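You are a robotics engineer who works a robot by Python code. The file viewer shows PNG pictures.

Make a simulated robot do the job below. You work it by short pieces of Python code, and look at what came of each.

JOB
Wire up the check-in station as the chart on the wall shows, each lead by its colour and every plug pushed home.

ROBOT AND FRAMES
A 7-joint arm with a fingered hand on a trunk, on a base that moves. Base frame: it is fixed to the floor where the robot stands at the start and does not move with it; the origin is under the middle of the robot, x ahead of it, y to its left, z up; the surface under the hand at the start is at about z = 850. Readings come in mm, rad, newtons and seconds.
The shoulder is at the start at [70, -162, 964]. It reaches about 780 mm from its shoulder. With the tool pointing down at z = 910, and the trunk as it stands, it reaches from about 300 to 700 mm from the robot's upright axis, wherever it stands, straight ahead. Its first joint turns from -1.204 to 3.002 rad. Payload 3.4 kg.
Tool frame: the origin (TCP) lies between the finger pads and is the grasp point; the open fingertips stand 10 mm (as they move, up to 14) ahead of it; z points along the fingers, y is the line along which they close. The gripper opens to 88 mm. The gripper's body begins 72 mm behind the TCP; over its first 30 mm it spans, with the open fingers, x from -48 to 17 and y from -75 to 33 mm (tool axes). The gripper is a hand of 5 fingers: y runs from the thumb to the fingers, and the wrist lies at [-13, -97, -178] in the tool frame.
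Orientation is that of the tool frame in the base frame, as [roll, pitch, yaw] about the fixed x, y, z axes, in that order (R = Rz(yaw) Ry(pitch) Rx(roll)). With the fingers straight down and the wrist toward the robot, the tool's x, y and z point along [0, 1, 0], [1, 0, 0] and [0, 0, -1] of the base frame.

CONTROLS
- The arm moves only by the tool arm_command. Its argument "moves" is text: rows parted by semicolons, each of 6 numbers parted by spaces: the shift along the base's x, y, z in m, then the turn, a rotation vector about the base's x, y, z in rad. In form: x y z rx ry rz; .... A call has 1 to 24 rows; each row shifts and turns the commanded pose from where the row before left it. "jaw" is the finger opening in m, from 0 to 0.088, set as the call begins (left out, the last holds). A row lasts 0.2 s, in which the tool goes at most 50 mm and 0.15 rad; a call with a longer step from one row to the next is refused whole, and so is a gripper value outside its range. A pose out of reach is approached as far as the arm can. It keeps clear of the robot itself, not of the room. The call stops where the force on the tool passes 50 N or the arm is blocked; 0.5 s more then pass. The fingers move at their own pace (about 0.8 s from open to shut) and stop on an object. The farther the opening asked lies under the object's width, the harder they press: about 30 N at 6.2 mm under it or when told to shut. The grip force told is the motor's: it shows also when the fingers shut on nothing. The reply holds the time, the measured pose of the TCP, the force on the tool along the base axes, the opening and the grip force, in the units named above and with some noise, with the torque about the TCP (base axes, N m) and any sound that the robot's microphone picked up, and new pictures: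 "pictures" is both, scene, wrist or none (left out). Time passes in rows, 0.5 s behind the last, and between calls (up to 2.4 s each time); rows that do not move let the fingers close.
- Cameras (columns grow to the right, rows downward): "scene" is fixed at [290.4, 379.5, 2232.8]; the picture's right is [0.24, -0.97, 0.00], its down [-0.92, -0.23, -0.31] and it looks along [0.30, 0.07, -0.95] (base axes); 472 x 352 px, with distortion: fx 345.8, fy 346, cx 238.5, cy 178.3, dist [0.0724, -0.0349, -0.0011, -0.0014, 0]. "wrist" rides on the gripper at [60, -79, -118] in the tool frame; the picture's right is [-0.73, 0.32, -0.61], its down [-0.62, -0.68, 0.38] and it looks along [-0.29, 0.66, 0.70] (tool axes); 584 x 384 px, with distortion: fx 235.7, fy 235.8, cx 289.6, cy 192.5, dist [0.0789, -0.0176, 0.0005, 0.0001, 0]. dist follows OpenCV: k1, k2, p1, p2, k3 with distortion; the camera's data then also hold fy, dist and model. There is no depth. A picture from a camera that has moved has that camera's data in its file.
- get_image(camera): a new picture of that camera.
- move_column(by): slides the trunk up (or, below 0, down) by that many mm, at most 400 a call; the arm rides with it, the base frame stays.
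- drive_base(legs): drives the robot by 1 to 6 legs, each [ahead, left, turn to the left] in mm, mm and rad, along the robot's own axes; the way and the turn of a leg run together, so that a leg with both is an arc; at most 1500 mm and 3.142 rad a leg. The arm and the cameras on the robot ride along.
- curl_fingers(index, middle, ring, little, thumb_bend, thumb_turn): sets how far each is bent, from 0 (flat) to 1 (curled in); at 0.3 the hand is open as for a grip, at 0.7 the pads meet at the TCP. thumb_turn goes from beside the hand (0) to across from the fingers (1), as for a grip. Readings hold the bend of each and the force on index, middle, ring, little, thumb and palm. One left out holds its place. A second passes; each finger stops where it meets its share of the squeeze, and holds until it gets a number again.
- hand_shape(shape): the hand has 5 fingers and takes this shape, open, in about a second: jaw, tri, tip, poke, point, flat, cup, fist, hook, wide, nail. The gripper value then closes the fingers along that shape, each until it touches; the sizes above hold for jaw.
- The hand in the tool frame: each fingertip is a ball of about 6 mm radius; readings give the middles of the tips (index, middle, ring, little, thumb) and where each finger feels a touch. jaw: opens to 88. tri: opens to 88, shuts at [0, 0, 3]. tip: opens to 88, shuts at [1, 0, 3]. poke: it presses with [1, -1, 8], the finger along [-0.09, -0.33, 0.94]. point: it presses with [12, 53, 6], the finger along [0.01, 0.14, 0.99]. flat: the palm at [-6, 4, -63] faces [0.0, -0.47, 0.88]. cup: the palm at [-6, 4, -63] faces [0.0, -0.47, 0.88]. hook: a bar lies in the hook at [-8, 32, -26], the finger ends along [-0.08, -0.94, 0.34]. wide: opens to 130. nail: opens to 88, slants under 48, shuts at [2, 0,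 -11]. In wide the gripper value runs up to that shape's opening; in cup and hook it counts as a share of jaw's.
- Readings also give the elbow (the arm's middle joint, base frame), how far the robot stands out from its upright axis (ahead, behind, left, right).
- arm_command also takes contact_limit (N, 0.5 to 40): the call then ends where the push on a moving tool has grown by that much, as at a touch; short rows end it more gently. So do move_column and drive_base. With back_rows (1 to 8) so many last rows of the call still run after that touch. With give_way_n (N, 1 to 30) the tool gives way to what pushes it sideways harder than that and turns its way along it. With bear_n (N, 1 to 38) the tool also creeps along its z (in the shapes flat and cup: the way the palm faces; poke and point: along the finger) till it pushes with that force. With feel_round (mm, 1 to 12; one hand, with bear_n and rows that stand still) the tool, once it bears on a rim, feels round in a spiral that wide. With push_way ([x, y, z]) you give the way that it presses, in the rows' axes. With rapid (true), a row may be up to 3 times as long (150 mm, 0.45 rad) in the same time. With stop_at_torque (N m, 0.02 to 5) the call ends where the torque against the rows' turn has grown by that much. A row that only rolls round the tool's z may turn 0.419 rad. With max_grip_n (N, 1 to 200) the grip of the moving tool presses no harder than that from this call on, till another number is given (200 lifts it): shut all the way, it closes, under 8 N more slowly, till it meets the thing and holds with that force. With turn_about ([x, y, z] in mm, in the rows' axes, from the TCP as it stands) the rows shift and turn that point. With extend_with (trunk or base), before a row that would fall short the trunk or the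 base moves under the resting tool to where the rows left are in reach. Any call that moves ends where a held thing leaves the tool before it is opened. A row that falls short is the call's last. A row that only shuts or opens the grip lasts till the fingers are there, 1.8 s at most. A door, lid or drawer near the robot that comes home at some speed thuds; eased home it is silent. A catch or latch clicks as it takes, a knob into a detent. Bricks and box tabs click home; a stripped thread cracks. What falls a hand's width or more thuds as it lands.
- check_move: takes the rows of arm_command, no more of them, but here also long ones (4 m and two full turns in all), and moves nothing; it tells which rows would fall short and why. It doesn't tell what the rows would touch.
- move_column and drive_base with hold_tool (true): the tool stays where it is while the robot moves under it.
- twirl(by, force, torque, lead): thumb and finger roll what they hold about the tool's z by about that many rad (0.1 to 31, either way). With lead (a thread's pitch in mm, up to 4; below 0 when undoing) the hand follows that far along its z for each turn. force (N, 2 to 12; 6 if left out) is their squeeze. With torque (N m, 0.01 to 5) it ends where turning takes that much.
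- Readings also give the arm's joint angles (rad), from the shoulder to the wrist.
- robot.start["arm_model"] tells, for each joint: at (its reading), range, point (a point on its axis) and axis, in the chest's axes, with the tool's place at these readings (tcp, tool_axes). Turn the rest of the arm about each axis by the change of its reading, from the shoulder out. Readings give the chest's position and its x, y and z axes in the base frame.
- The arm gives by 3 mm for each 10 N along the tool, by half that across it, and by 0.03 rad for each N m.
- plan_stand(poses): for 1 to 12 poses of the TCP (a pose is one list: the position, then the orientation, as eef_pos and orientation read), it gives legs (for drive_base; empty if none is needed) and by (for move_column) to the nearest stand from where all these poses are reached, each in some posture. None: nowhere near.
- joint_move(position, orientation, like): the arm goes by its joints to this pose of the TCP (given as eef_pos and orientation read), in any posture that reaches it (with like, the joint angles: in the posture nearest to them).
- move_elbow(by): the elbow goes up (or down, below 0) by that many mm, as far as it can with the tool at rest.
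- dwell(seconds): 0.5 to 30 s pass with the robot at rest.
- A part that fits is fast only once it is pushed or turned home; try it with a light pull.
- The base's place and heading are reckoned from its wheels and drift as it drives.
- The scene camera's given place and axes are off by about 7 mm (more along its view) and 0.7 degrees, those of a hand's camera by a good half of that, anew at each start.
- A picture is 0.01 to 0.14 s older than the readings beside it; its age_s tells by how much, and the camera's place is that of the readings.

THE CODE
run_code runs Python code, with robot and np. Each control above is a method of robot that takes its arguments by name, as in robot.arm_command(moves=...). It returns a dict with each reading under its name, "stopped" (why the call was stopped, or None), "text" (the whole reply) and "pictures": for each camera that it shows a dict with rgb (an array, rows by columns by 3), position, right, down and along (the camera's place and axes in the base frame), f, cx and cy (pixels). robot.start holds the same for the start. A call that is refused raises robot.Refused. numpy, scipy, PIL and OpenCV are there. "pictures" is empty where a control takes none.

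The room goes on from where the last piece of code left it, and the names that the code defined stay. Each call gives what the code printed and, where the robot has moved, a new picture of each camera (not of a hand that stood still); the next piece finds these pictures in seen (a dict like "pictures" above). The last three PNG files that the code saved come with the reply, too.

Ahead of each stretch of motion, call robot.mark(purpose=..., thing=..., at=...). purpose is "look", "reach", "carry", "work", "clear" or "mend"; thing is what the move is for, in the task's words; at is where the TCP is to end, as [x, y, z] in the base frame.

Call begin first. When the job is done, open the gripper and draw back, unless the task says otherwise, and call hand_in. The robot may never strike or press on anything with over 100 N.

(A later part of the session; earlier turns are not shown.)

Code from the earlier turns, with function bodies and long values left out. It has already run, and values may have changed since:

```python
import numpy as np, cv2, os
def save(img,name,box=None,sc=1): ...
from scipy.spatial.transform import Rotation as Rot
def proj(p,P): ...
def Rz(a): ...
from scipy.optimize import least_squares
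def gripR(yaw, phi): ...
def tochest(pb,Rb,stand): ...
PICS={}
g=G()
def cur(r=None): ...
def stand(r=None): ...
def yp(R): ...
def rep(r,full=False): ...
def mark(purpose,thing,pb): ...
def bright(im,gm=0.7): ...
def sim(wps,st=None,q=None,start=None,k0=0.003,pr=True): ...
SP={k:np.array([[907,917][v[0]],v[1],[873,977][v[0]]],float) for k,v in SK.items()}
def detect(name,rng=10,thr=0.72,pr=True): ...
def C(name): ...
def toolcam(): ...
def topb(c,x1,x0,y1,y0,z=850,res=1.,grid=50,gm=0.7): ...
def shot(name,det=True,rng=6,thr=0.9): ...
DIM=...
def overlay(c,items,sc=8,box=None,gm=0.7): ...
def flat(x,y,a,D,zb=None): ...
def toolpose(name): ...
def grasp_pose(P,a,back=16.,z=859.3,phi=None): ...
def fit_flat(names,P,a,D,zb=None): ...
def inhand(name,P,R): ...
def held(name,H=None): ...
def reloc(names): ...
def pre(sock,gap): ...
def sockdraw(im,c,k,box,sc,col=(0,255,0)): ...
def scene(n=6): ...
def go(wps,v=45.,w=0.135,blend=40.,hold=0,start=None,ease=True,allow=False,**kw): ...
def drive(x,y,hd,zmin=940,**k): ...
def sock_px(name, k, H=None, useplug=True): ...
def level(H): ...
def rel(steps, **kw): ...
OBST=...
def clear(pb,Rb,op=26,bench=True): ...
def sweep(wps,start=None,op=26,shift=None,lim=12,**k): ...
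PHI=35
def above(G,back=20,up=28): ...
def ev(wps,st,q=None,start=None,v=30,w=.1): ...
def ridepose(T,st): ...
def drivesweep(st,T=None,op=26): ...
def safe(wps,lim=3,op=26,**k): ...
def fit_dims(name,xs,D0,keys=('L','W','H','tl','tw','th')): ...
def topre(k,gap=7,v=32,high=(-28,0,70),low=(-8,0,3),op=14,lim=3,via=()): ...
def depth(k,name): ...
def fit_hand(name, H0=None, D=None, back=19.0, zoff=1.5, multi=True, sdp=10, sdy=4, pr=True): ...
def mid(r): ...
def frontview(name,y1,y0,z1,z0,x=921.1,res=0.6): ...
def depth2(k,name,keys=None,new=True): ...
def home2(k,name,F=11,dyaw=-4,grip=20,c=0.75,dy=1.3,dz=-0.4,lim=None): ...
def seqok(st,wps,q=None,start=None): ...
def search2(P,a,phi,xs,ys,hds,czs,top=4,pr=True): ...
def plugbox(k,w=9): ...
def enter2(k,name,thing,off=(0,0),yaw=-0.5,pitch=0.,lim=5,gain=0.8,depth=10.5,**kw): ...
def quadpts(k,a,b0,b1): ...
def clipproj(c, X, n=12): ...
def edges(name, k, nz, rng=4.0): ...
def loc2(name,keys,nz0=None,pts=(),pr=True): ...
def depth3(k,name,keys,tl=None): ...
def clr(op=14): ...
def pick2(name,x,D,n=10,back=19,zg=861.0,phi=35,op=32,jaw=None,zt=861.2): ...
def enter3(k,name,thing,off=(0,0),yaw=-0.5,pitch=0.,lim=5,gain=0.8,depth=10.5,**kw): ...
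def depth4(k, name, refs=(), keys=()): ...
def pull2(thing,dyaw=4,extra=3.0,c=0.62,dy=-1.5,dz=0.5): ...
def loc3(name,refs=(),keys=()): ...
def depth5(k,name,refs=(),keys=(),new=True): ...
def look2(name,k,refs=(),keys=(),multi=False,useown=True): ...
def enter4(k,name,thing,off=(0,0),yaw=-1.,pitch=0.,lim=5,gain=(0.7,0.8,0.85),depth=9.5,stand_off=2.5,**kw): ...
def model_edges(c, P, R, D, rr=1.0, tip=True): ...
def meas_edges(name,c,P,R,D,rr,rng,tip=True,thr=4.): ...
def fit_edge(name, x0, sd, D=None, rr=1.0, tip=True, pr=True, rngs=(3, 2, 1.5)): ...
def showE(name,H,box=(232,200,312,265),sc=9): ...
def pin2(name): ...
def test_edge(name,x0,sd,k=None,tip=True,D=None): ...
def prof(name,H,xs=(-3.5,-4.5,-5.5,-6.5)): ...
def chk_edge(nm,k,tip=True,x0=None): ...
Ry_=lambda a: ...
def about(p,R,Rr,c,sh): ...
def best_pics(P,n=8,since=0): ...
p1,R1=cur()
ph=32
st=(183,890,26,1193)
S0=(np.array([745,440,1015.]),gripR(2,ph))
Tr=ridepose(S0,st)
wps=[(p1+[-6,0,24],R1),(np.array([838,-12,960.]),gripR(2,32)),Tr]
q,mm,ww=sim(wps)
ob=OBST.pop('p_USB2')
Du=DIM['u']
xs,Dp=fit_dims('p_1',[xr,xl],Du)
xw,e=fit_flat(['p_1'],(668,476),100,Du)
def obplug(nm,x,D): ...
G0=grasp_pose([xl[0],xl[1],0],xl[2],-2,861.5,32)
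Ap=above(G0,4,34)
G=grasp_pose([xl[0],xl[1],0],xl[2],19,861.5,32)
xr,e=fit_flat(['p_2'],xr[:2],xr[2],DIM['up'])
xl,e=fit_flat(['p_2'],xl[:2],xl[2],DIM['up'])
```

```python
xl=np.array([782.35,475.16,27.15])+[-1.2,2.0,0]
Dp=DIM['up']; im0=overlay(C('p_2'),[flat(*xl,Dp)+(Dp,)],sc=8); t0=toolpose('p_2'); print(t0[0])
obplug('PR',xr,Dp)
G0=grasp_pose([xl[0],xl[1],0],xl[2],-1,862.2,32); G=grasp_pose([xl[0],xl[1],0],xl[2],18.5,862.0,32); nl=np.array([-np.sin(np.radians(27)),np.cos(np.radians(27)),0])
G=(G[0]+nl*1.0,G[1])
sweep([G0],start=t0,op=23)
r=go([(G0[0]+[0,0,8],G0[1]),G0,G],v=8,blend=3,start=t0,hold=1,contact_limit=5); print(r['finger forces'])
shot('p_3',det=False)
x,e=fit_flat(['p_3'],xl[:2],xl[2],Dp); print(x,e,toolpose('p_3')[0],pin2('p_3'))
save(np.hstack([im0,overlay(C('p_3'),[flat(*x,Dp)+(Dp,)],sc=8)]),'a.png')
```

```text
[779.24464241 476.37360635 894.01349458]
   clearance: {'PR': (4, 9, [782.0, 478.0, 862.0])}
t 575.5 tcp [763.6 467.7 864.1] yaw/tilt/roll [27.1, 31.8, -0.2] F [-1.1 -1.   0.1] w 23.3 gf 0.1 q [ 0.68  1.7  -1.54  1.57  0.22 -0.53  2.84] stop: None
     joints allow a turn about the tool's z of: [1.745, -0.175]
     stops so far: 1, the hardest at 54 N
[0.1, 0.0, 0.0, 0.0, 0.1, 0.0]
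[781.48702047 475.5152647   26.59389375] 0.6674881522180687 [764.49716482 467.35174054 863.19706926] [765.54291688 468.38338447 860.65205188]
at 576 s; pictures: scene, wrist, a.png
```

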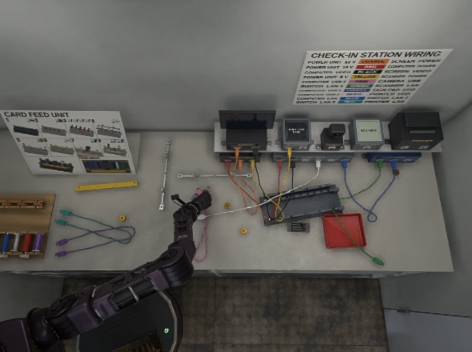

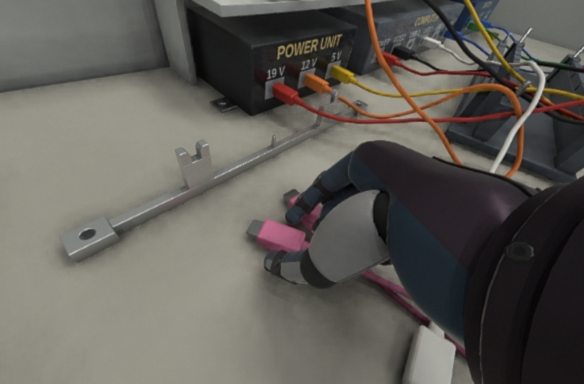

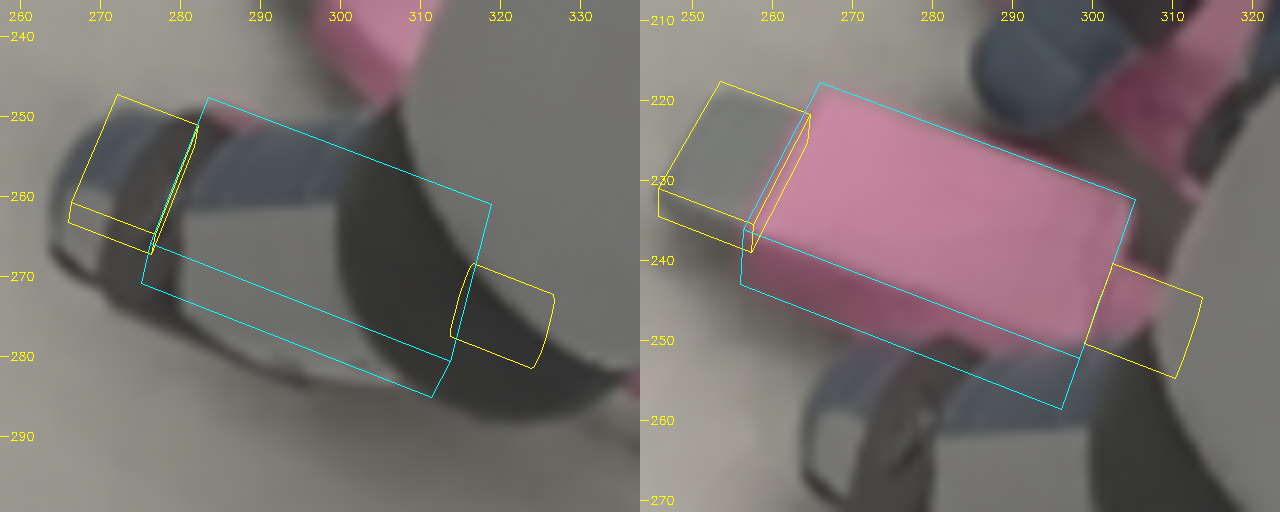

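```python
rel([(-0.5,-0.6,-1.5)])
r=rep(robot.arm_command(moves='0 0 0 0 0 0',jaw=0.0,max_grip_n=14)); print('   ',r['finger forces'],r['fingertips'][0],r['fingertips'][4])
g.D=Dp; g.n=14; shot('p_3g',det=False)
H=inhand('p_3g',*flat(*x,Dp)); H=fit_hand('p_3g',H,multi=False,sdp=3); g.H=g.H0=level(H); print(pin2('p_3g').round(1))
He=fit_edge('p_3g',[-17.5,0.2,3.5,0,-3,0],[2,0.3,0.5,.05,4,4])
save(np.hstack([overlay(C('p_3g'),[held('p_3g',H)+(Dp,)],box=[232,200,312,265],sc=9),showE('p_3g',He)]),'a.png')
```

```text
t 576.0 tcp [764.8 467.4 862.3] yaw/tilt/roll [27.1, 31.8, -0.2] F [ 0.  -0.3  0.1] w 23.2 gf 0.1 q [ 0.68  1.7  -1.54  1.57  0.22 -0.53  2.85] stop: None
     touch: [[-3.6, 25.1, -1.1], -, -, -, -]
     joints allow a turn about the tool's z of: [1.745, -0.175]
     stops so far: 1, the hardest at 54 N
    [0.3, 0.0, 0.0, 0.0, 0.0, 0.1] [0.1, 18.0, 3.3] [-0.4, -18.9, 2.5]
t 577.4 tcp [764.7 467.3 862.1] yaw/tilt/roll [27.1, 31.8, -0.2] F [-0.6 -0.3  0.6] w 11.5 gf 13.5 q [ 0.68  1.7  -1.54  1.57  0.22 -0.53  2.85] stop: None
     mean force: [-0.06, -0.09, 0.02]
     touch: [[0.7, 7.9, 3.1], -, -, -, [0.3, -8.8, 1.7]]
     joints allow a turn about the tool's z of: [1.745, -0.175]
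     stops so far: 1, the hardest at 54 N
    [13.1, 0.0, 0.0, 0.1, 13.0, 0.0] [0.4, 10.7, 2.8] [0.1, -12.8, 2.1]
   hand: pinch in plug [-17.8  -0.    4.4] rpy [-0.1 -2.7  0.6] line 1.6 rms 0.64
[765.  469.  860.2]
   edge p_3g 41 [-17.4  -0.2   3.3   0.   -6.    3.3] +- [0.1 0.3 0.5 0.1 1.3 0.9] med 0.34 px
at 577 s; pictures: scene, wrist, a.png
```

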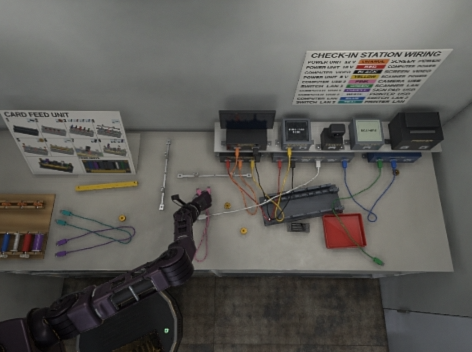

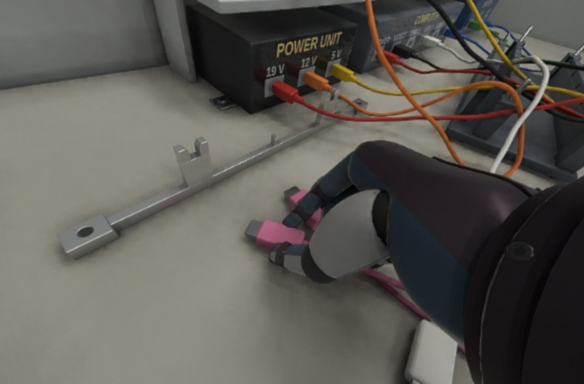

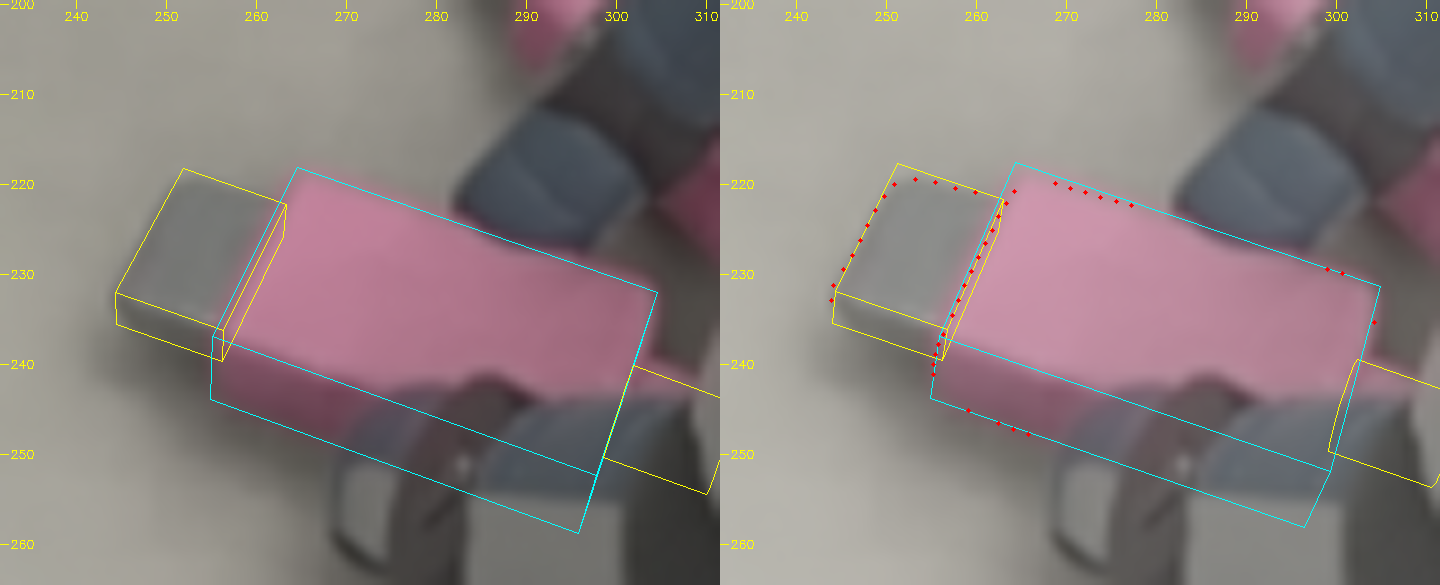

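```python
del OBST['PR']; p1,R1=cur(); st=(183,318,36,1193); out=[]
for xx in (650,675,700):
  for yy in (480,540):
    for a in (15,25):
      wps=[(p1+[-4,0,40],gripR(26,34)),(np.array([(765+xx)/2,(467+yy)/2,990.]),gripR(a+3,36)),(np.array([xx,yy,1065.]),gripR(a,38))]
      o=ev(wps,stand(),start=cur()); 
      s0=stand(); pc,Rc=tochest(*wps[-1],s0); Rn=Rz(np.radians(36)); pe=Rn@pc+[183,318,s0[3]]
      print(xx,yy,a,[(round(k[0]),float(round(k[1],2))) for k in o],pe.round())
```

```text
650 480 15 [(0, 0.18), (0, 0.24), (0, 0.2)] [7.130e+02 1.000e+00 1.065e+03]
650 480 25 [(0, 0.18), (0, 0.24), (0, 0.15)] [7.130e+02 1.000e+00 1.065e+03]
650 540 15 [(0, 0.18), (0, 0.24), (0, 0.08)] [ 703.   60. 1065.]
650 540 25 [(0, 0.18), (0, 0.24), (0, 0.13)] [ 703.   60. 1065.]
675 480 15 [(0, 0.18), (0, 0.24), (0, 0.27)] [ 738.    6. 1065.]
675 480 25 [(0, 0.18), (0, 0.24), (0, 0.22)] [ 738.    6. 1065.]
675 540 15 [(0, 0.18), (0, 0.24), (0, 0.16)] [ 727.   65. 1065.]
675 540 25 [(0, 0.18), (0, 0.24), (0, 0.2)] [ 727.   65. 1065.]
700 480 15 [(0, 0.18), (0, 0.24), (0, 0.34)] [ 762.   10. 1065.]
700 480 25 [(0, 0.18), (0, 0.24), (0, 0.28)] [ 762.   10. 1065.]
700 540 15 [(0, 0.18), (0, 0.24), (0, 0.24)] [ 752.   69. 1065.]
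700 540 25 [(0, 0.18), (0, 0.24), (0, 0.28)] [ 752.   69. 1065.]
at 577 s; pictures: none, as the robot has not moved
```

```python
wps=[(p1+[-4,0,40],gripR(26,34)),(np.array([705,478,990.]),gripR(18,36)),(np.array([655,490,1065.]),gripR(12,38))]
safe(wps,op=12); Tp=pre('USB3',7)
mark('carry','pink lead: first plug to COMPUTER USB 3',Tp[0]); go(wps,v=30,hold=1)
shot('p_4',det=False); sc=scene(6); save(topb(sc,900,460,620,150,res=0.5),'a.png')
```

```text
clearance: all over 12
t 581.0 tcp [ 654.2  490.3 1064.5] yaw/tilt/roll [12.1, 37.9, -0.1] F [ 0.9 -0.9 -0.2] w 11.0 gf 13.8 q [ 0.9   2.32 -1.34  2.31  0.66 -0.93  2.65] stop: None
     touch: [[0.9, 7.9, 2.9], -, -, -, [0.9, -9.3, 2.8]]
     joints allow a turn about the tool's z of: [2.269, -6.283]
     stops so far: 1, the hardest at 54 N
at 581 s; pictures: scene, wrist, a.png
```

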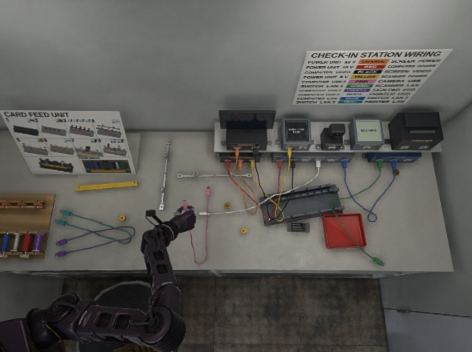

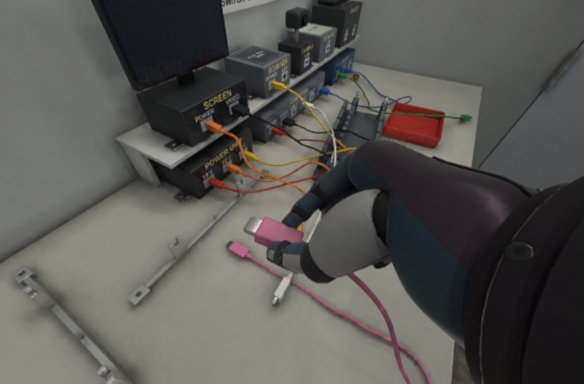

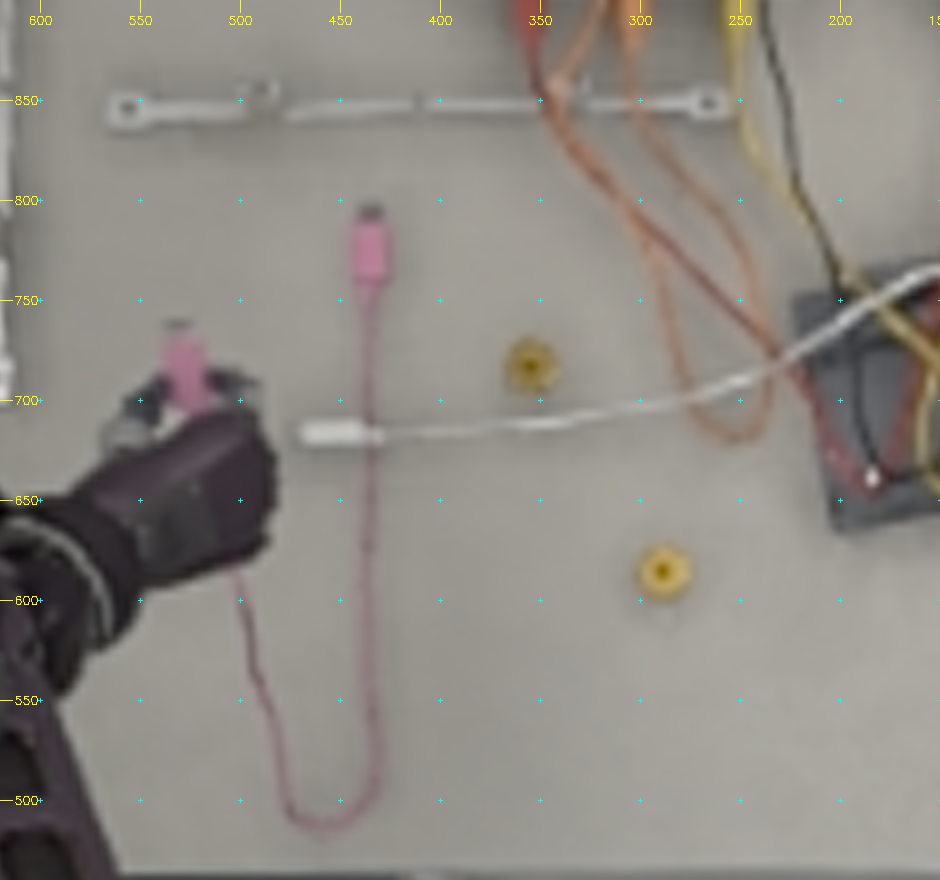

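```python
assert drivesweep((183,318,36))>40
drive(183,318,36)
shot('p_5',rng=14,thr=.85); reloc(['p_5'])
sc=scene(6); save(topb(sc,930,460,620,-150,res=0.6),'a.png')
H=fit_hand('p_5',g.H0); save(overlay(C('p_5'),[held('p_5',H)+(g.D,)]),'b.png')
```

```text
drive: clearance (139, 'f_pinFL', 16, [688.0, 158.0, 1064.0]) base x max 184 hand [[654.0, 490.0, 1064.0], [677.0, 231.0, 1064.0], [715.0, 12.0, 1064.0]]
t 584.7 tcp [ 714.     8.2 1065.5] yaw/tilt/roll [21.6, 37.9, -0.2] F [ 0.2 -0.9  0.2] w 10.5 gf 14.3 q [ 0.9   2.32 -1.34  2.3   0.66 -0.93  2.65] stop: None
     touch: [[1.3, 8.6, 2.9], -, -, -, [1.6, -9.4, 1.7]]
     stops so far: 1, the hardest at 54 N
   stand [ 185.4  322.8   35.6 1194.8]
p_5  cPOW(12.8,11.5|0.39) cVID(3.5,11.5|0.42) USB1(-3.2,-1.2|0.93) USB2(-4.8,5.0|0.20) USB3(-4.2,-2.0|0.92) cLAN(-5.0,8.5|0.50) LAN1(-7.8,-3.8|0.52) LAN2(-8.8,-4.5|0.46) LAN3(-11.0,-4.2|0.87) scPOW(-3.0,0.0|0.47) scLAN(-3.2,-0.8|0.97) cam(-4.2,-1.2|0.99) sign(-6.2,-2.0|0.96) prUSB(-8.8,-2.8|0.97) prLAN(-10.8,-3.0|0.93)
   odo 1.42 [6.2 1.3 0. ] rms 0.36
   hand: pinch in plug [-18.5   0.4   4.2] rpy [ 0.8 -5.  -2.7] line 0.2 rms 0.64
at 585 s; pictures: scene, wrist, a.png, b.png
```

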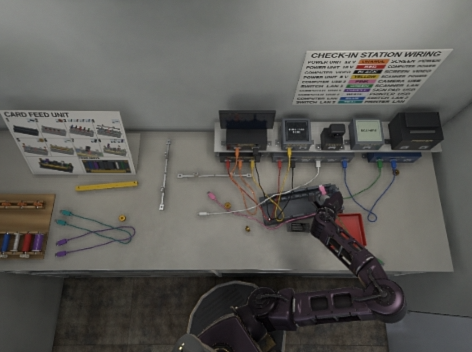

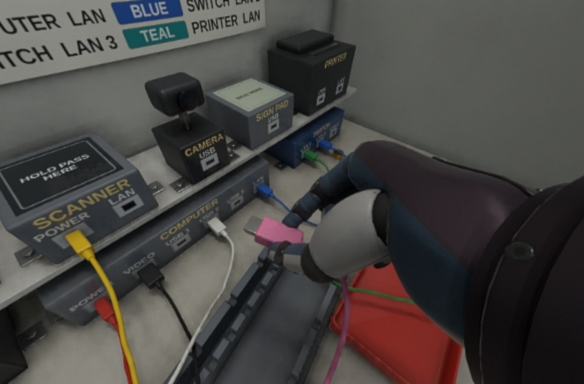

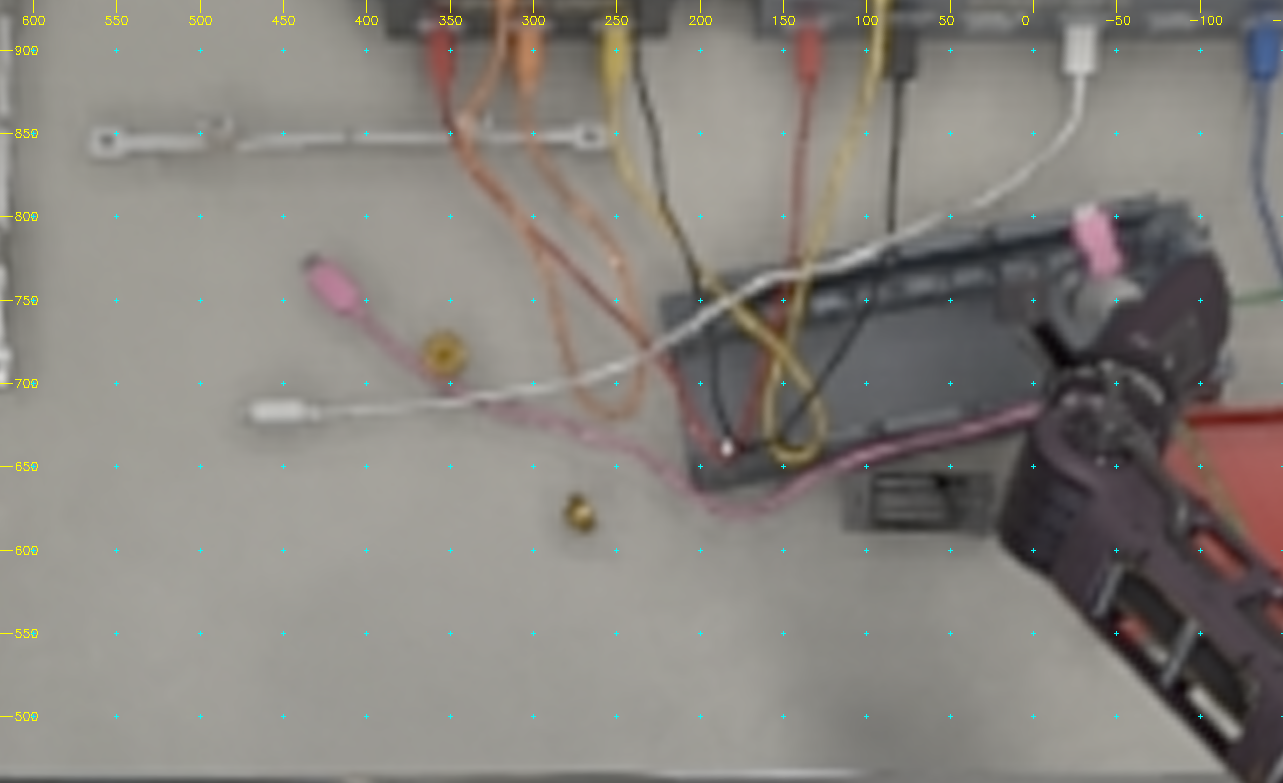

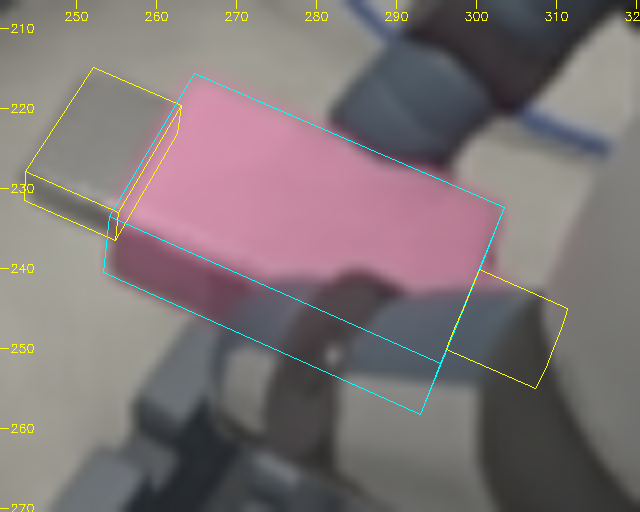

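```python
sc=scene(12); save(cv2.resize(bright(sc['rgb'],0.8)[180:245,190:290],None,fx=13,fy=13,interpolation=cv2.INTER_CUBIC),'a.png')
g.H=g.H0=level(H); p1,R1=cur()
for P_ in [(740,110),(770,110),(800,110),(780,60)]:
  for zz in (1130,1170,1210):
    best=None
    for a in (15,30):
      for ph in (38,48):
        o=ev([(np.array([P_[0],P_[1],zz*1.]),gripR(a,ph))],stand(),start=cur())
        if o[0][0]<2 and (best is None or o[0][1]>best[0]): best=(round(float(o[0][1]),2),a,ph)
    print(P_,zz,best)
```

```text
(740, 110) 1130 (0.17, 30, 38)
(740, 110) 1170 (0.2, 30, 38)
(740, 110) 1210 (0.2, 30, 38)
(770, 110) 1130 (0.23, 30, 38)
(770, 110) 1170 (0.23, 30, 38)
(770, 110) 1210 (0.23, 30, 38)
(800, 110) 1130 (0.23, 30, 38)
(800, 110) 1170 (0.23, 30, 38)
(800, 110) 1210 (0.23, 30, 38)
(780, 60) 1130 (0.23, 30, 38)
(780, 60) 1170 (0.23, 30, 38)
(780, 60) 1210 (0.22, 30, 38)
at 586 s; pictures: a.png
```

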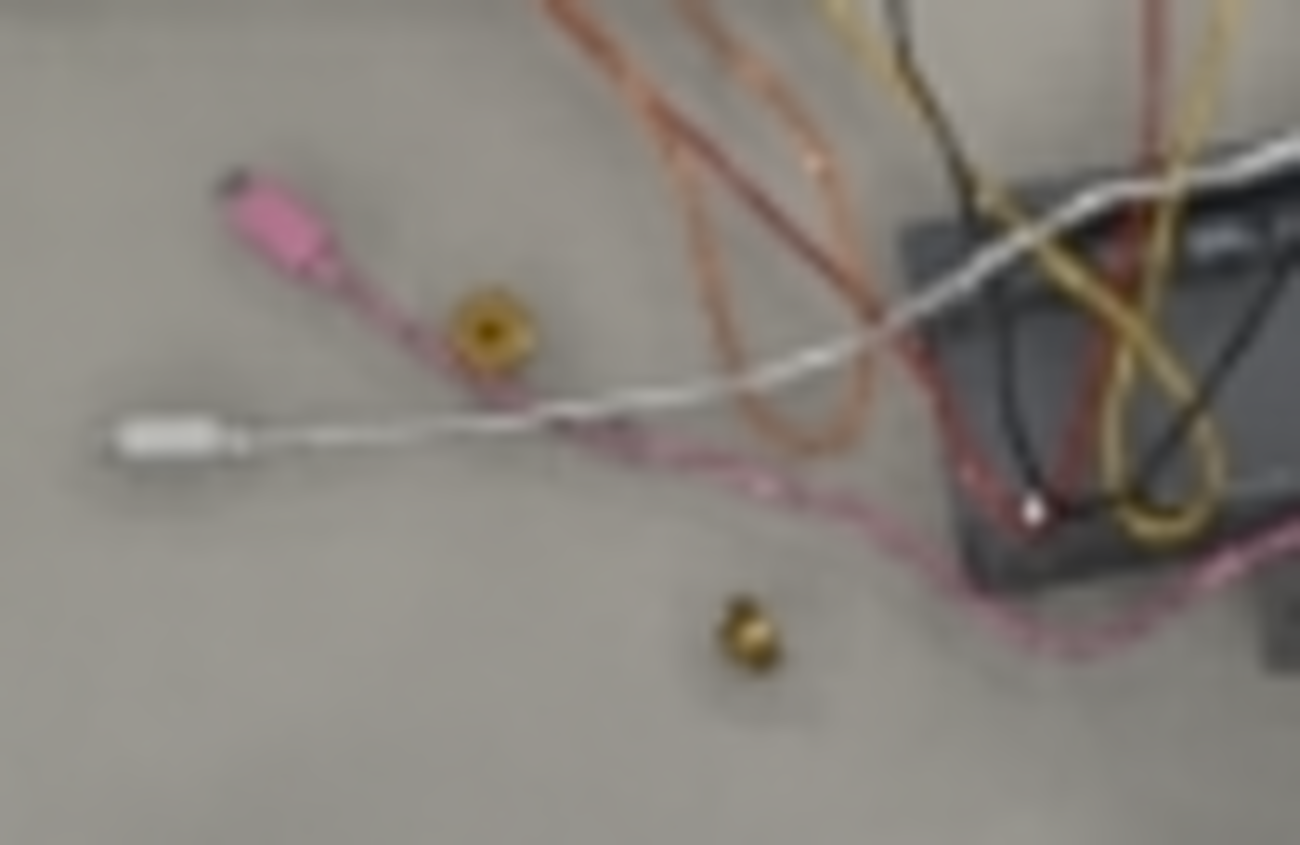

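```python
wps=[(np.array([725,85,1150.]),gripR(28,38)),(np.array([765,120,1195.]),gripR(28,38))]
safe(wps,op=12); go(wps,v=24,hold=2)
shot('p_6',det=False); sc=scene(6); save(topb(sc,930,460,620,-150,res=0.6),'a.png')
```

```text
clearance: all over 12
t 588.4 tcp [ 765.8  120.2 1192. ] yaw/tilt/roll [28.2, 37.8, 0.1] F [0.1 0.4 0.4] w 10.5 gf 14.0 q [ 0.62  2.22 -0.54  2.18  1.2  -1.21  2.38] stop: None
     mean force: [0.43, 0.13, -0.12]
     touch: [[0.3, 7.3, 2.8], -, -, -, [0.5, -10.0, 2.1]]
     joints allow a turn about the tool's z of: [1.92, -3.316]
     stops so far: 1, the hardest at 54 N
at 588 s; pictures: scene, wrist, a.png
```

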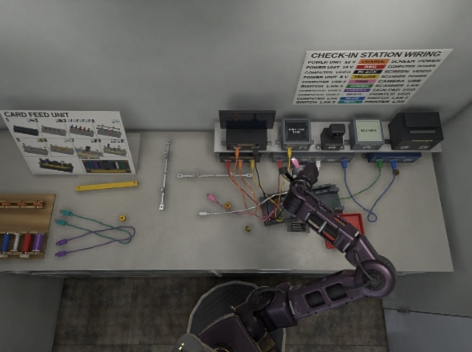

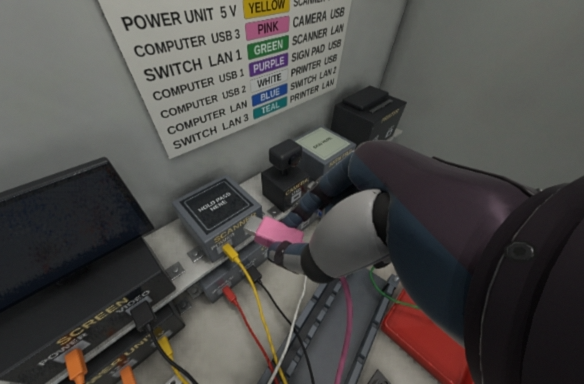

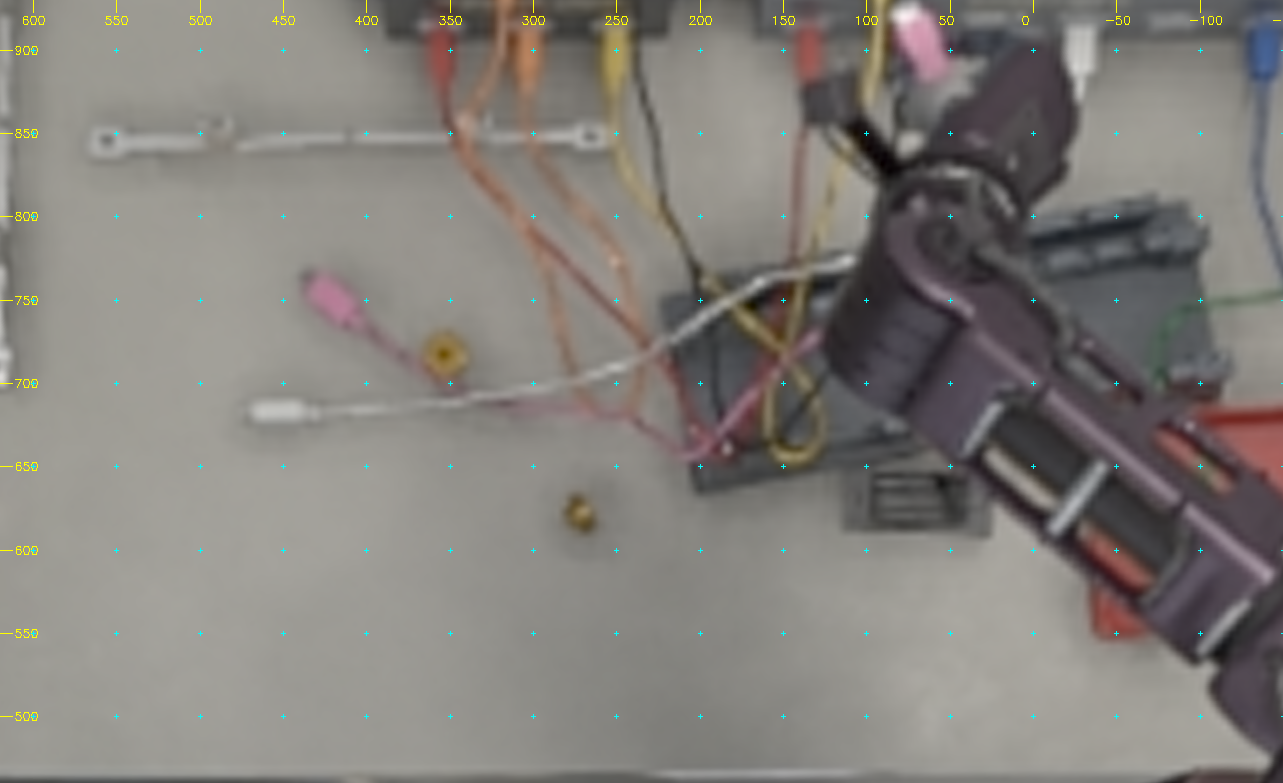

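```python
wps=[(np.array([815,85,1170.]),gripR(20,38)),(np.array([828,0,1085.]),gripR(8,37)),(np.array([825,-62,985.]),gripR(3,34))]
sim(wps); safe(wps,op=12); go(wps,v=26,hold=1)
shot('p_7',rng=8,thr=.85); reloc(['p_5','p_7']); sc=scene(6); save(topb(sc,930,460,620,-150,res=0.6),'a.png')
H=fit_hand('p_7',g.H0); He=fit_edge('p_7',[-18.2,0.2,3.5,0,-6,-1],[2,0.3,0.5,.05,4,4])
save(np.hstack([overlay(C('p_7'),[held('p_7',H)+(Dp,)],box=[232,200,312,265],sc=9),showE('p_7',He)]),'b.png')
```

```text
[ 815.   85. 1170.] err 0.0 marg 0.23 [ 0.43  2.16 -0.55  1.97  1.13 -1.16  2.45] elbow [ 455.   -9. 1349.] low 1349.0
   [ 828.    0. 1085.] err 0.0 marg 0.26 [ 0.4   2.07 -0.81  1.83  0.97 -1.07  2.64] elbow [ 475.  -14. 1321.] low 1321.0
   [825. -62. 985.] err 0.0 marg 0.25 [ 0.39  1.91 -1.05  1.64  0.83 -0.94  2.75] elbow [ 498.  -20. 1272.] low 1272.0
   clearance: all over 12
t 591.6 tcp [824.9 -60.9 986.6] yaw/tilt/roll [3.1, 34.3, 0.0] F [-1.2  0.3 -0.2] w 10.5 gf 14.0 q [ 0.44  1.91 -1.08  1.68  0.81 -0.97  2.76] stop: None
     touch: [[1.2, 8.3, 3.0], -, -, -, [1.8, -8.8, 1.5]]
     joints allow a turn about the tool's z of: [1.745, -1.396]
     stops so far: 1, the hardest at 54 N
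p_7  USB2(-1.0,4.2|0.21) USB3(-0.5,-1.2|0.88) cLAN(0.0,-0.8|0.40) LAN1(-1.8,-2.0|0.48) LAN2(-2.8,-2.5|0.41) cam(-0.5,-0.8|0.98) sign(-1.0,-1.2|0.95) prUSB(-2.2,-1.5|0.92) prLAN(-2.8,-1.5|0.81)
   odo 1.47 [6.3 0.8 0. ] rms 0.33
   hand: pinch in plug [-18.6   0.5   4.1] rpy [ 1.5 -4.7 -2.6] line 0.2 rms 0.84
   edge p_7 47 [-18.2  -0.5   2.7  -0.  -14.    2. ] +- [0.1 0.5 0.9 0.1 1.6 1. ] med 0.27 px
at 592 s; pictures: scene, wrist, a.png, b.png
```

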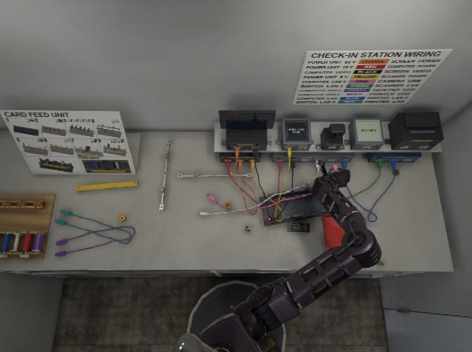

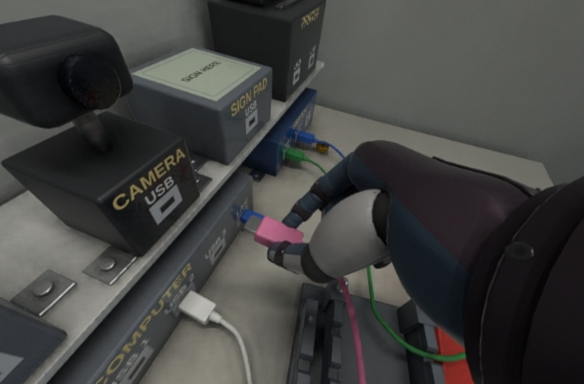

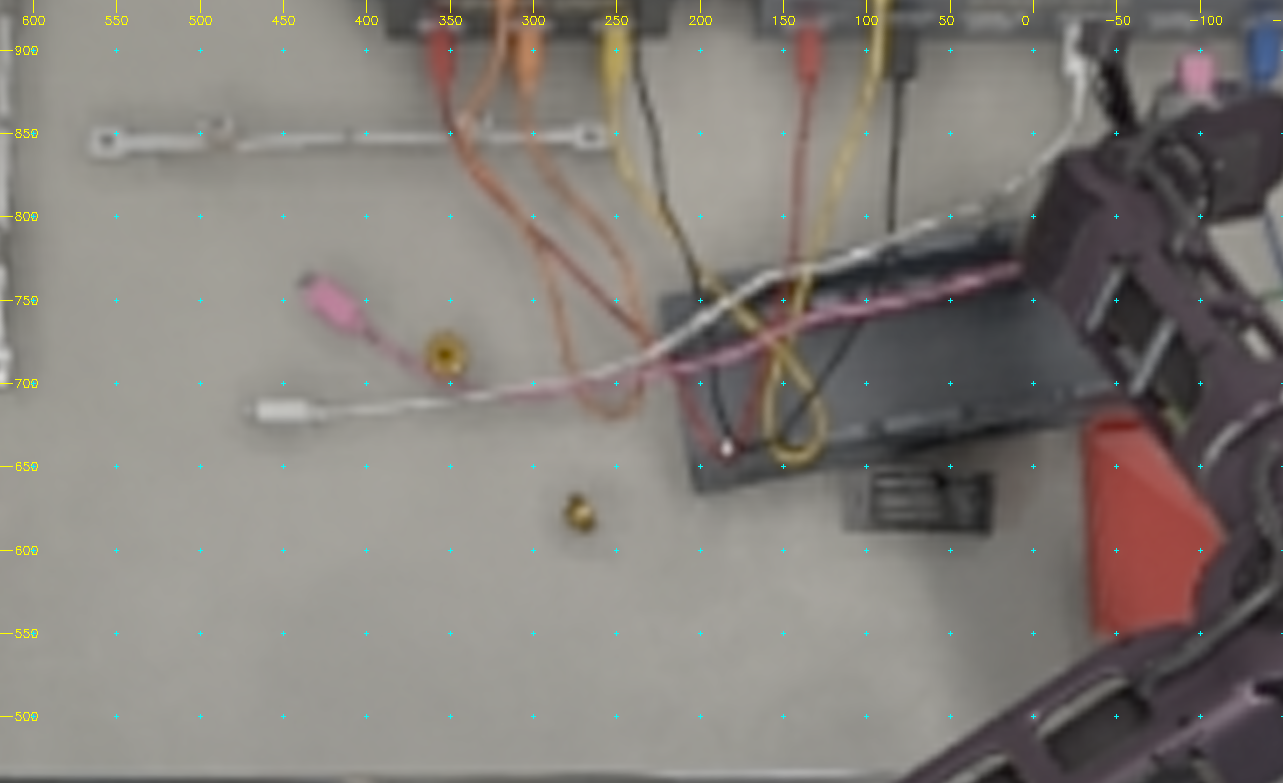

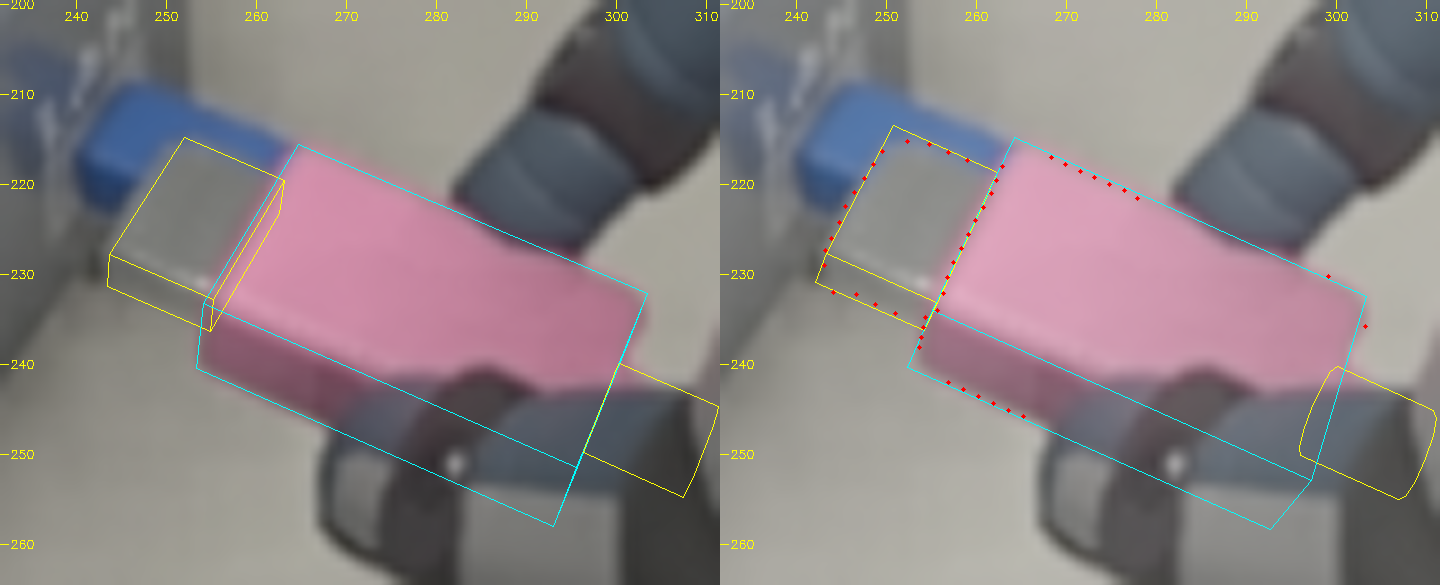

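```python
def meas2(name,P,R,D,rng,tip=True):
    return meas_edges(name,toolcam(),P,R,D,1.0,rng,tip)
def unx(name,x):
    m,t=mid(PICS[name]['r']); R=gripR(0,PHI).T@Rot.from_euler('xyz',x[3:],degrees=True).as_matrix(); return m-R@np.array(x[:3]),R
def calib_edge(name,along,height=3.6,tip=True):
    y_,t_,r_=yp(toolpose(name)[1]); H=fit_edge(name,[along,0.2,height,-r_,t_-PHI,0],[2,1,.05,.05,.05,4],tip=tip); tc=toolcam()
    g.B=[(e[4],e[0],float((proj(tc,H[0]+H[1]@e[0])[0]-e[2])@e[1])) for e in g.E]; g.x_cal=g.ex.copy(); return H
def fit_edge2(name,x0=None,sd=(2,.5,.4,1.5,6,5),tip=True,pr=True):
    D=g.D; tc=toolcam(); x=np.array(g.ex if x0 is None else x0,float); xp=np.r_[g.x_cal[:4],x[4:]]; sd=np.array(sd,float)
    for rng in (3,2,1.5):
        E=[]
        for e in meas2(name,*unx(name,x),D,rng,tip):
            b=[(np.linalg.norm(a-e[0]),v) for tg,a,v in g.B if tg==e[4]]
            b=[v for d_,v in b if d_<2.0]
            if b: E.append(e+(np.mean(b),))
        A=np.array([e[0] for e in E]); N=np.array([e[1] for e in E]); U=np.array([e[2] for e in E]); W=np.array([e[3] for e in E]); B=np.array([e[5] for e in E])
        def f(x): P,R=unx(name,x); return np.r_[(x-xp)/sd,(np.einsum('ij,ij->i',proj(tc,A@R.T+P)-U,N)-B)*W/0.4]
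        s=least_squares(f,x,loss='soft_l1',f_scale=1.,x_scale=sd); x=s.x
    cov=np.sqrt(np.diag(np.linalg.inv(s.jac.T@s.jac))); g.E=E; g.ex=x
    if pr: print('   edge2',name,len(E),x.round(1),'+-',cov.round(1),'med %.2f px'%np.median(np.abs(s.fun[6:]*0.4/W)))
    return unx(name,x)
calib_edge('p_3g',-17.5)
for nm in ('p_3g','p_4','p_5','p_6','p_7'): He=fit_edge2(nm,[-18,0.2,3.6,0,-8,0])
save(showE('p_7',He),'a.png')
```

```text
edge p_3g 41 [-17.5  -0.1   3.6   0.2  -3.2   1.2] +- [0.1 0.2 0.1 0.  0.1 0.7] med 0.36 px
   edge2 p_3g 39 [-17.5  -0.1   3.6   0.1  -3.4   1.5] +- [0.1 0.3 0.4 1.4 1.1 0.7] med 0.07 px
   edge2 p_4 42 [-18.    0.    3.1  -0.4  -3.5  -2.6] +- [0.2 0.3 0.5 1.6 1.3 0.9] med 0.20 px
   edge2 p_5 41 [-18.1   0.3   3.5  -0.2  -8.2  -0.3] +- [0.1 0.3 0.4 1.5 1.4 0.9] med 0.13 px
   edge2 p_6 35 [-17.8   0.7   3.4  -0.  -12.6   1. ] +- [0.1 0.3 0.5 1.5 1.3 0.9] med 0.11 px
   edge2 p_7 40 [-18.2   0.2   3.6  -0.  -11.8   0.8] +- [0.1 0.3 0.4 1.5 1.4 0.9] med 0.15 px
at 592 s; pictures: a.png
```

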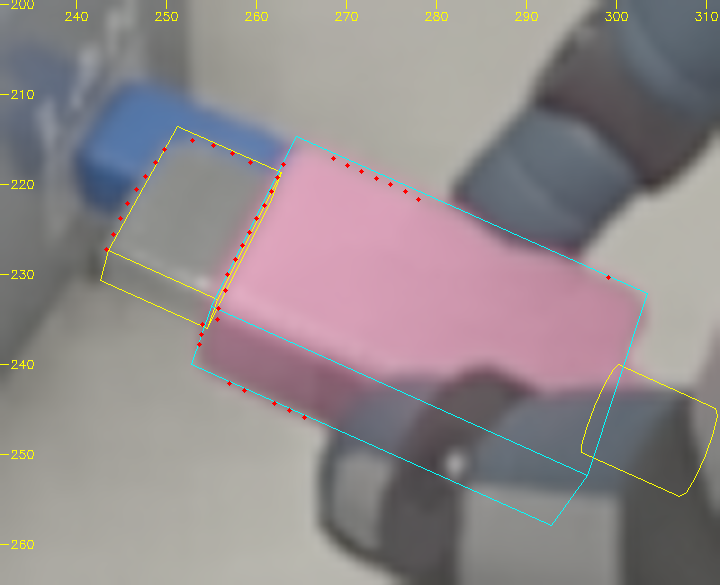

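```python
g.H=g.H0=level(unx('p_7',[-18.2,0.2,3.6,0,-9.0,0]))
topre('USB3',gap=6,high=(-20,0,66),low=(-7,0,3),op=12,lim=2,v=24)
def look3(name,k,refs=(),keys=(),tip=True):
    shot(name,det=False); n=loc3(name,refs,keys); Ha=fit_hand(name,g.H0,multi=False); He=fit_edge2(name,tip=tip)
    o=sock_px(name,k,Ha); print('   own socket px',o and (o[1].round(1),round(o[2],2)))
    for t_,H_ in (('area',Ha),('edge',He)):
        P,R=held(name,H_); d=P+R[:,0]*g.D['tl']-SP[k]; print('  ',t_,'tip-sock',d.round(1),'normal %.1f'%(0.862*d[1]-0.507*d[2]),Rot.from_matrix(R).as_euler('xyz',degrees=True).round(1))
    print('   pinch-sock',(pin2(name)-SP[k]).round(1),'tcp fused-read',(toolpose(name)[0]-cur()[0]).round(1))
    g.Ha,g.He=Ha,He; c=C(name); box=(225,195,320,265); im=overlay(c,[held(name,He)+(g.D,)],sc=9,box=box); sockdraw(im,c,k,box,9); return im
save(look3('p_8','USB3',refs=[('cLAN',DIM['l']),('USB2',DIM['u'])],keys=('USB3','cam','sign')),'a.png')
```

```text
pre [870.7 -77.5 881.4] (np.float64(0.0), np.float64(26.0), np.float64(-0.0))
   clearance: {'comp': (9, 16, [887.0, -78.0, 881.0]), 'f_rear': (-2, 12, [863.0, -78.0, 889.0]), 'f_pinRR': (6, 14, [867.0, -78.0, 883.0])}
Traceback (most recent call last):
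  File "code350", line 2, in <module>
    topre('USB3',gap=6,high=(-20,0,66),low=(-7,0,3),op=12,lim=2,v=24)
    ~~~~~^^^^^^^^^^^^^^^^^^^^^^^^^^^^^^^^^^^^^^^^^^^^^^^^^^^^^^^^^^^^
  File "code157", line 5, in topre
    safe(wps+[(Tp[0]+[gap+g.D['tl']+2,0,0],Rz(np.radians(-4))@Tp[1])],op=op,blend=14,lim=lim); go(wps,v=v,blend=14,hold=1)
    ~~~~^^^^^^^^^^^^^^^^^^^^^^^^^^^^^^^^^^^^^^^^^^^^^^^^^^^^^^^^^^^^^^^^^^^^^^^^^^^^^^^^^^^^^
  File "code123", line 20, in safe
    if d<lim or not t.startswith('every'): raise Stop('unsafe: %.0f %s'%(d,t))
                                           ^^^^^^^^^^^^^^^^^^^^^^^^^^^^^^^^^^^
Stop: unsafe: -2 every row is in reach
at 593 s; pictures: scene, wrist
```

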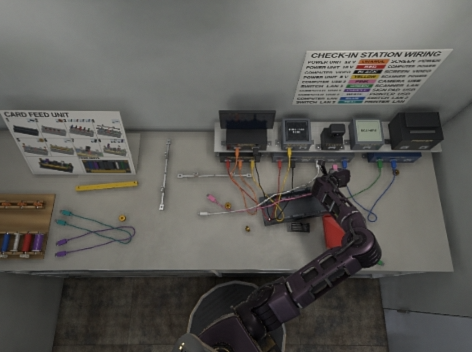

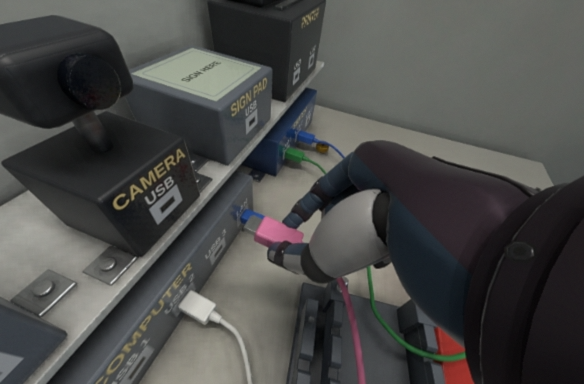

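```python
g.H=g.H0=level(unx('p_7',[-18.2,0.2,3.6,0,-10.0,0]))
def look3(name,k,refs=(),keys=(),tip=True):
    shot(name,det=False); n=loc3(name,refs,keys); Ha=fit_hand(name,g.H0,multi=False); He=fit_edge2(name,tip=tip)
    o=sock_px(name,k,Ha); print('   own socket px',o and (o[1].round(1),round(o[2],2)))
    for t_,H_ in (('area',Ha),('edge',He)):
        P,R=held(name,H_); d=P+R[:,0]*g.D['tl']-SP[k]; print('  ',t_,'tip-sock',d.round(1),'normal %.1f'%(0.862*d[1]-0.507*d[2]),Rot.from_matrix(R).as_euler('xyz',degrees=True).round(1))
    print('   pinch-sock',(pin2(name)-SP[k]).round(1),'tcp fused-read',(toolpose(name)[0]-cur()[0]).round(1))
    g.Ha,g.He=Ha,He; c=C(name); box=(225,195,320,265); im=overlay(c,[held(name,He)+(g.D,)],sc=9,box=box); sockdraw(im,c,k,box,9); return im
topre('USB3',gap=5.5,high=(-10,0,62),low=(-2,0,6),op=12,lim=2,v=22)
save(look3('p_8','USB3',refs=[('cLAN',DIM['l']),('USB2',DIM['u'])],keys=('USB3','cam','sign')),'a.png')
```

```text
pre [871.3 -77.5 881.4] (np.float64(0.0), np.float64(25.0), np.float64(-0.0))
   clearance: {'comp': (9, 16, [887.0, -78.0, 881.0]), 'f_rear': (5, 13, [874.0, -78.0, 881.0]), 'f_pinRR': (12, 14, [870.0, -78.0, 886.0]), 'scanner': (12, 27, [887.0, -78.0, 881.0])}
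t 594.8 tcp [871.4 -77.7 881.7] yaw/tilt/roll [-0.2, 24.9, -0.1] F [0.2 0.4 0.7] w 10.3 gf 13.9 q [ 0.42  1.46 -0.88  1.09  0.83 -1.03  2.35] stop: None
     touch: [[1.4, 8.1, 3.3], -, -, -, [1.1, -8.8, 2.5]]
     joints allow a turn about the tool's z of: [0.698, -1.222]
     stops so far: 1, the hardest at 54 N
   loc2 p_8 0 [ 0.7 -0.6 -0.5] [ 0.01  0.01 -0.02] rms 0.24
   hand: pinch in plug [-18.4  -0.4   4.1] rpy [ 0.9 -9.8 -1.3] line -1.9 rms 0.75
   edge2 p_8 37 [-18.5  -0.3   3.5  -0.1  -7.   -1.4] +- [0.1 0.3 0.4 1.5 1.2 0.8] med 0.11 px
   own socket px (array([ 0.9, -3.2]), np.float64(0.66))
   area tip-sock [-4.6 -0.5 -1.5] normal 0.3 [ 0.6  0.3 -1.4]
   edge tip-sock [-4.7 -0.7 -2.2] normal 0.5 [-0.4  3.2 -1.5]
   pinch-sock [-31.5   0.1   2.8] tcp fused-read [ 0.7 -0.3 -1. ]
at 595 s; pictures: scene, wrist, a.png
```

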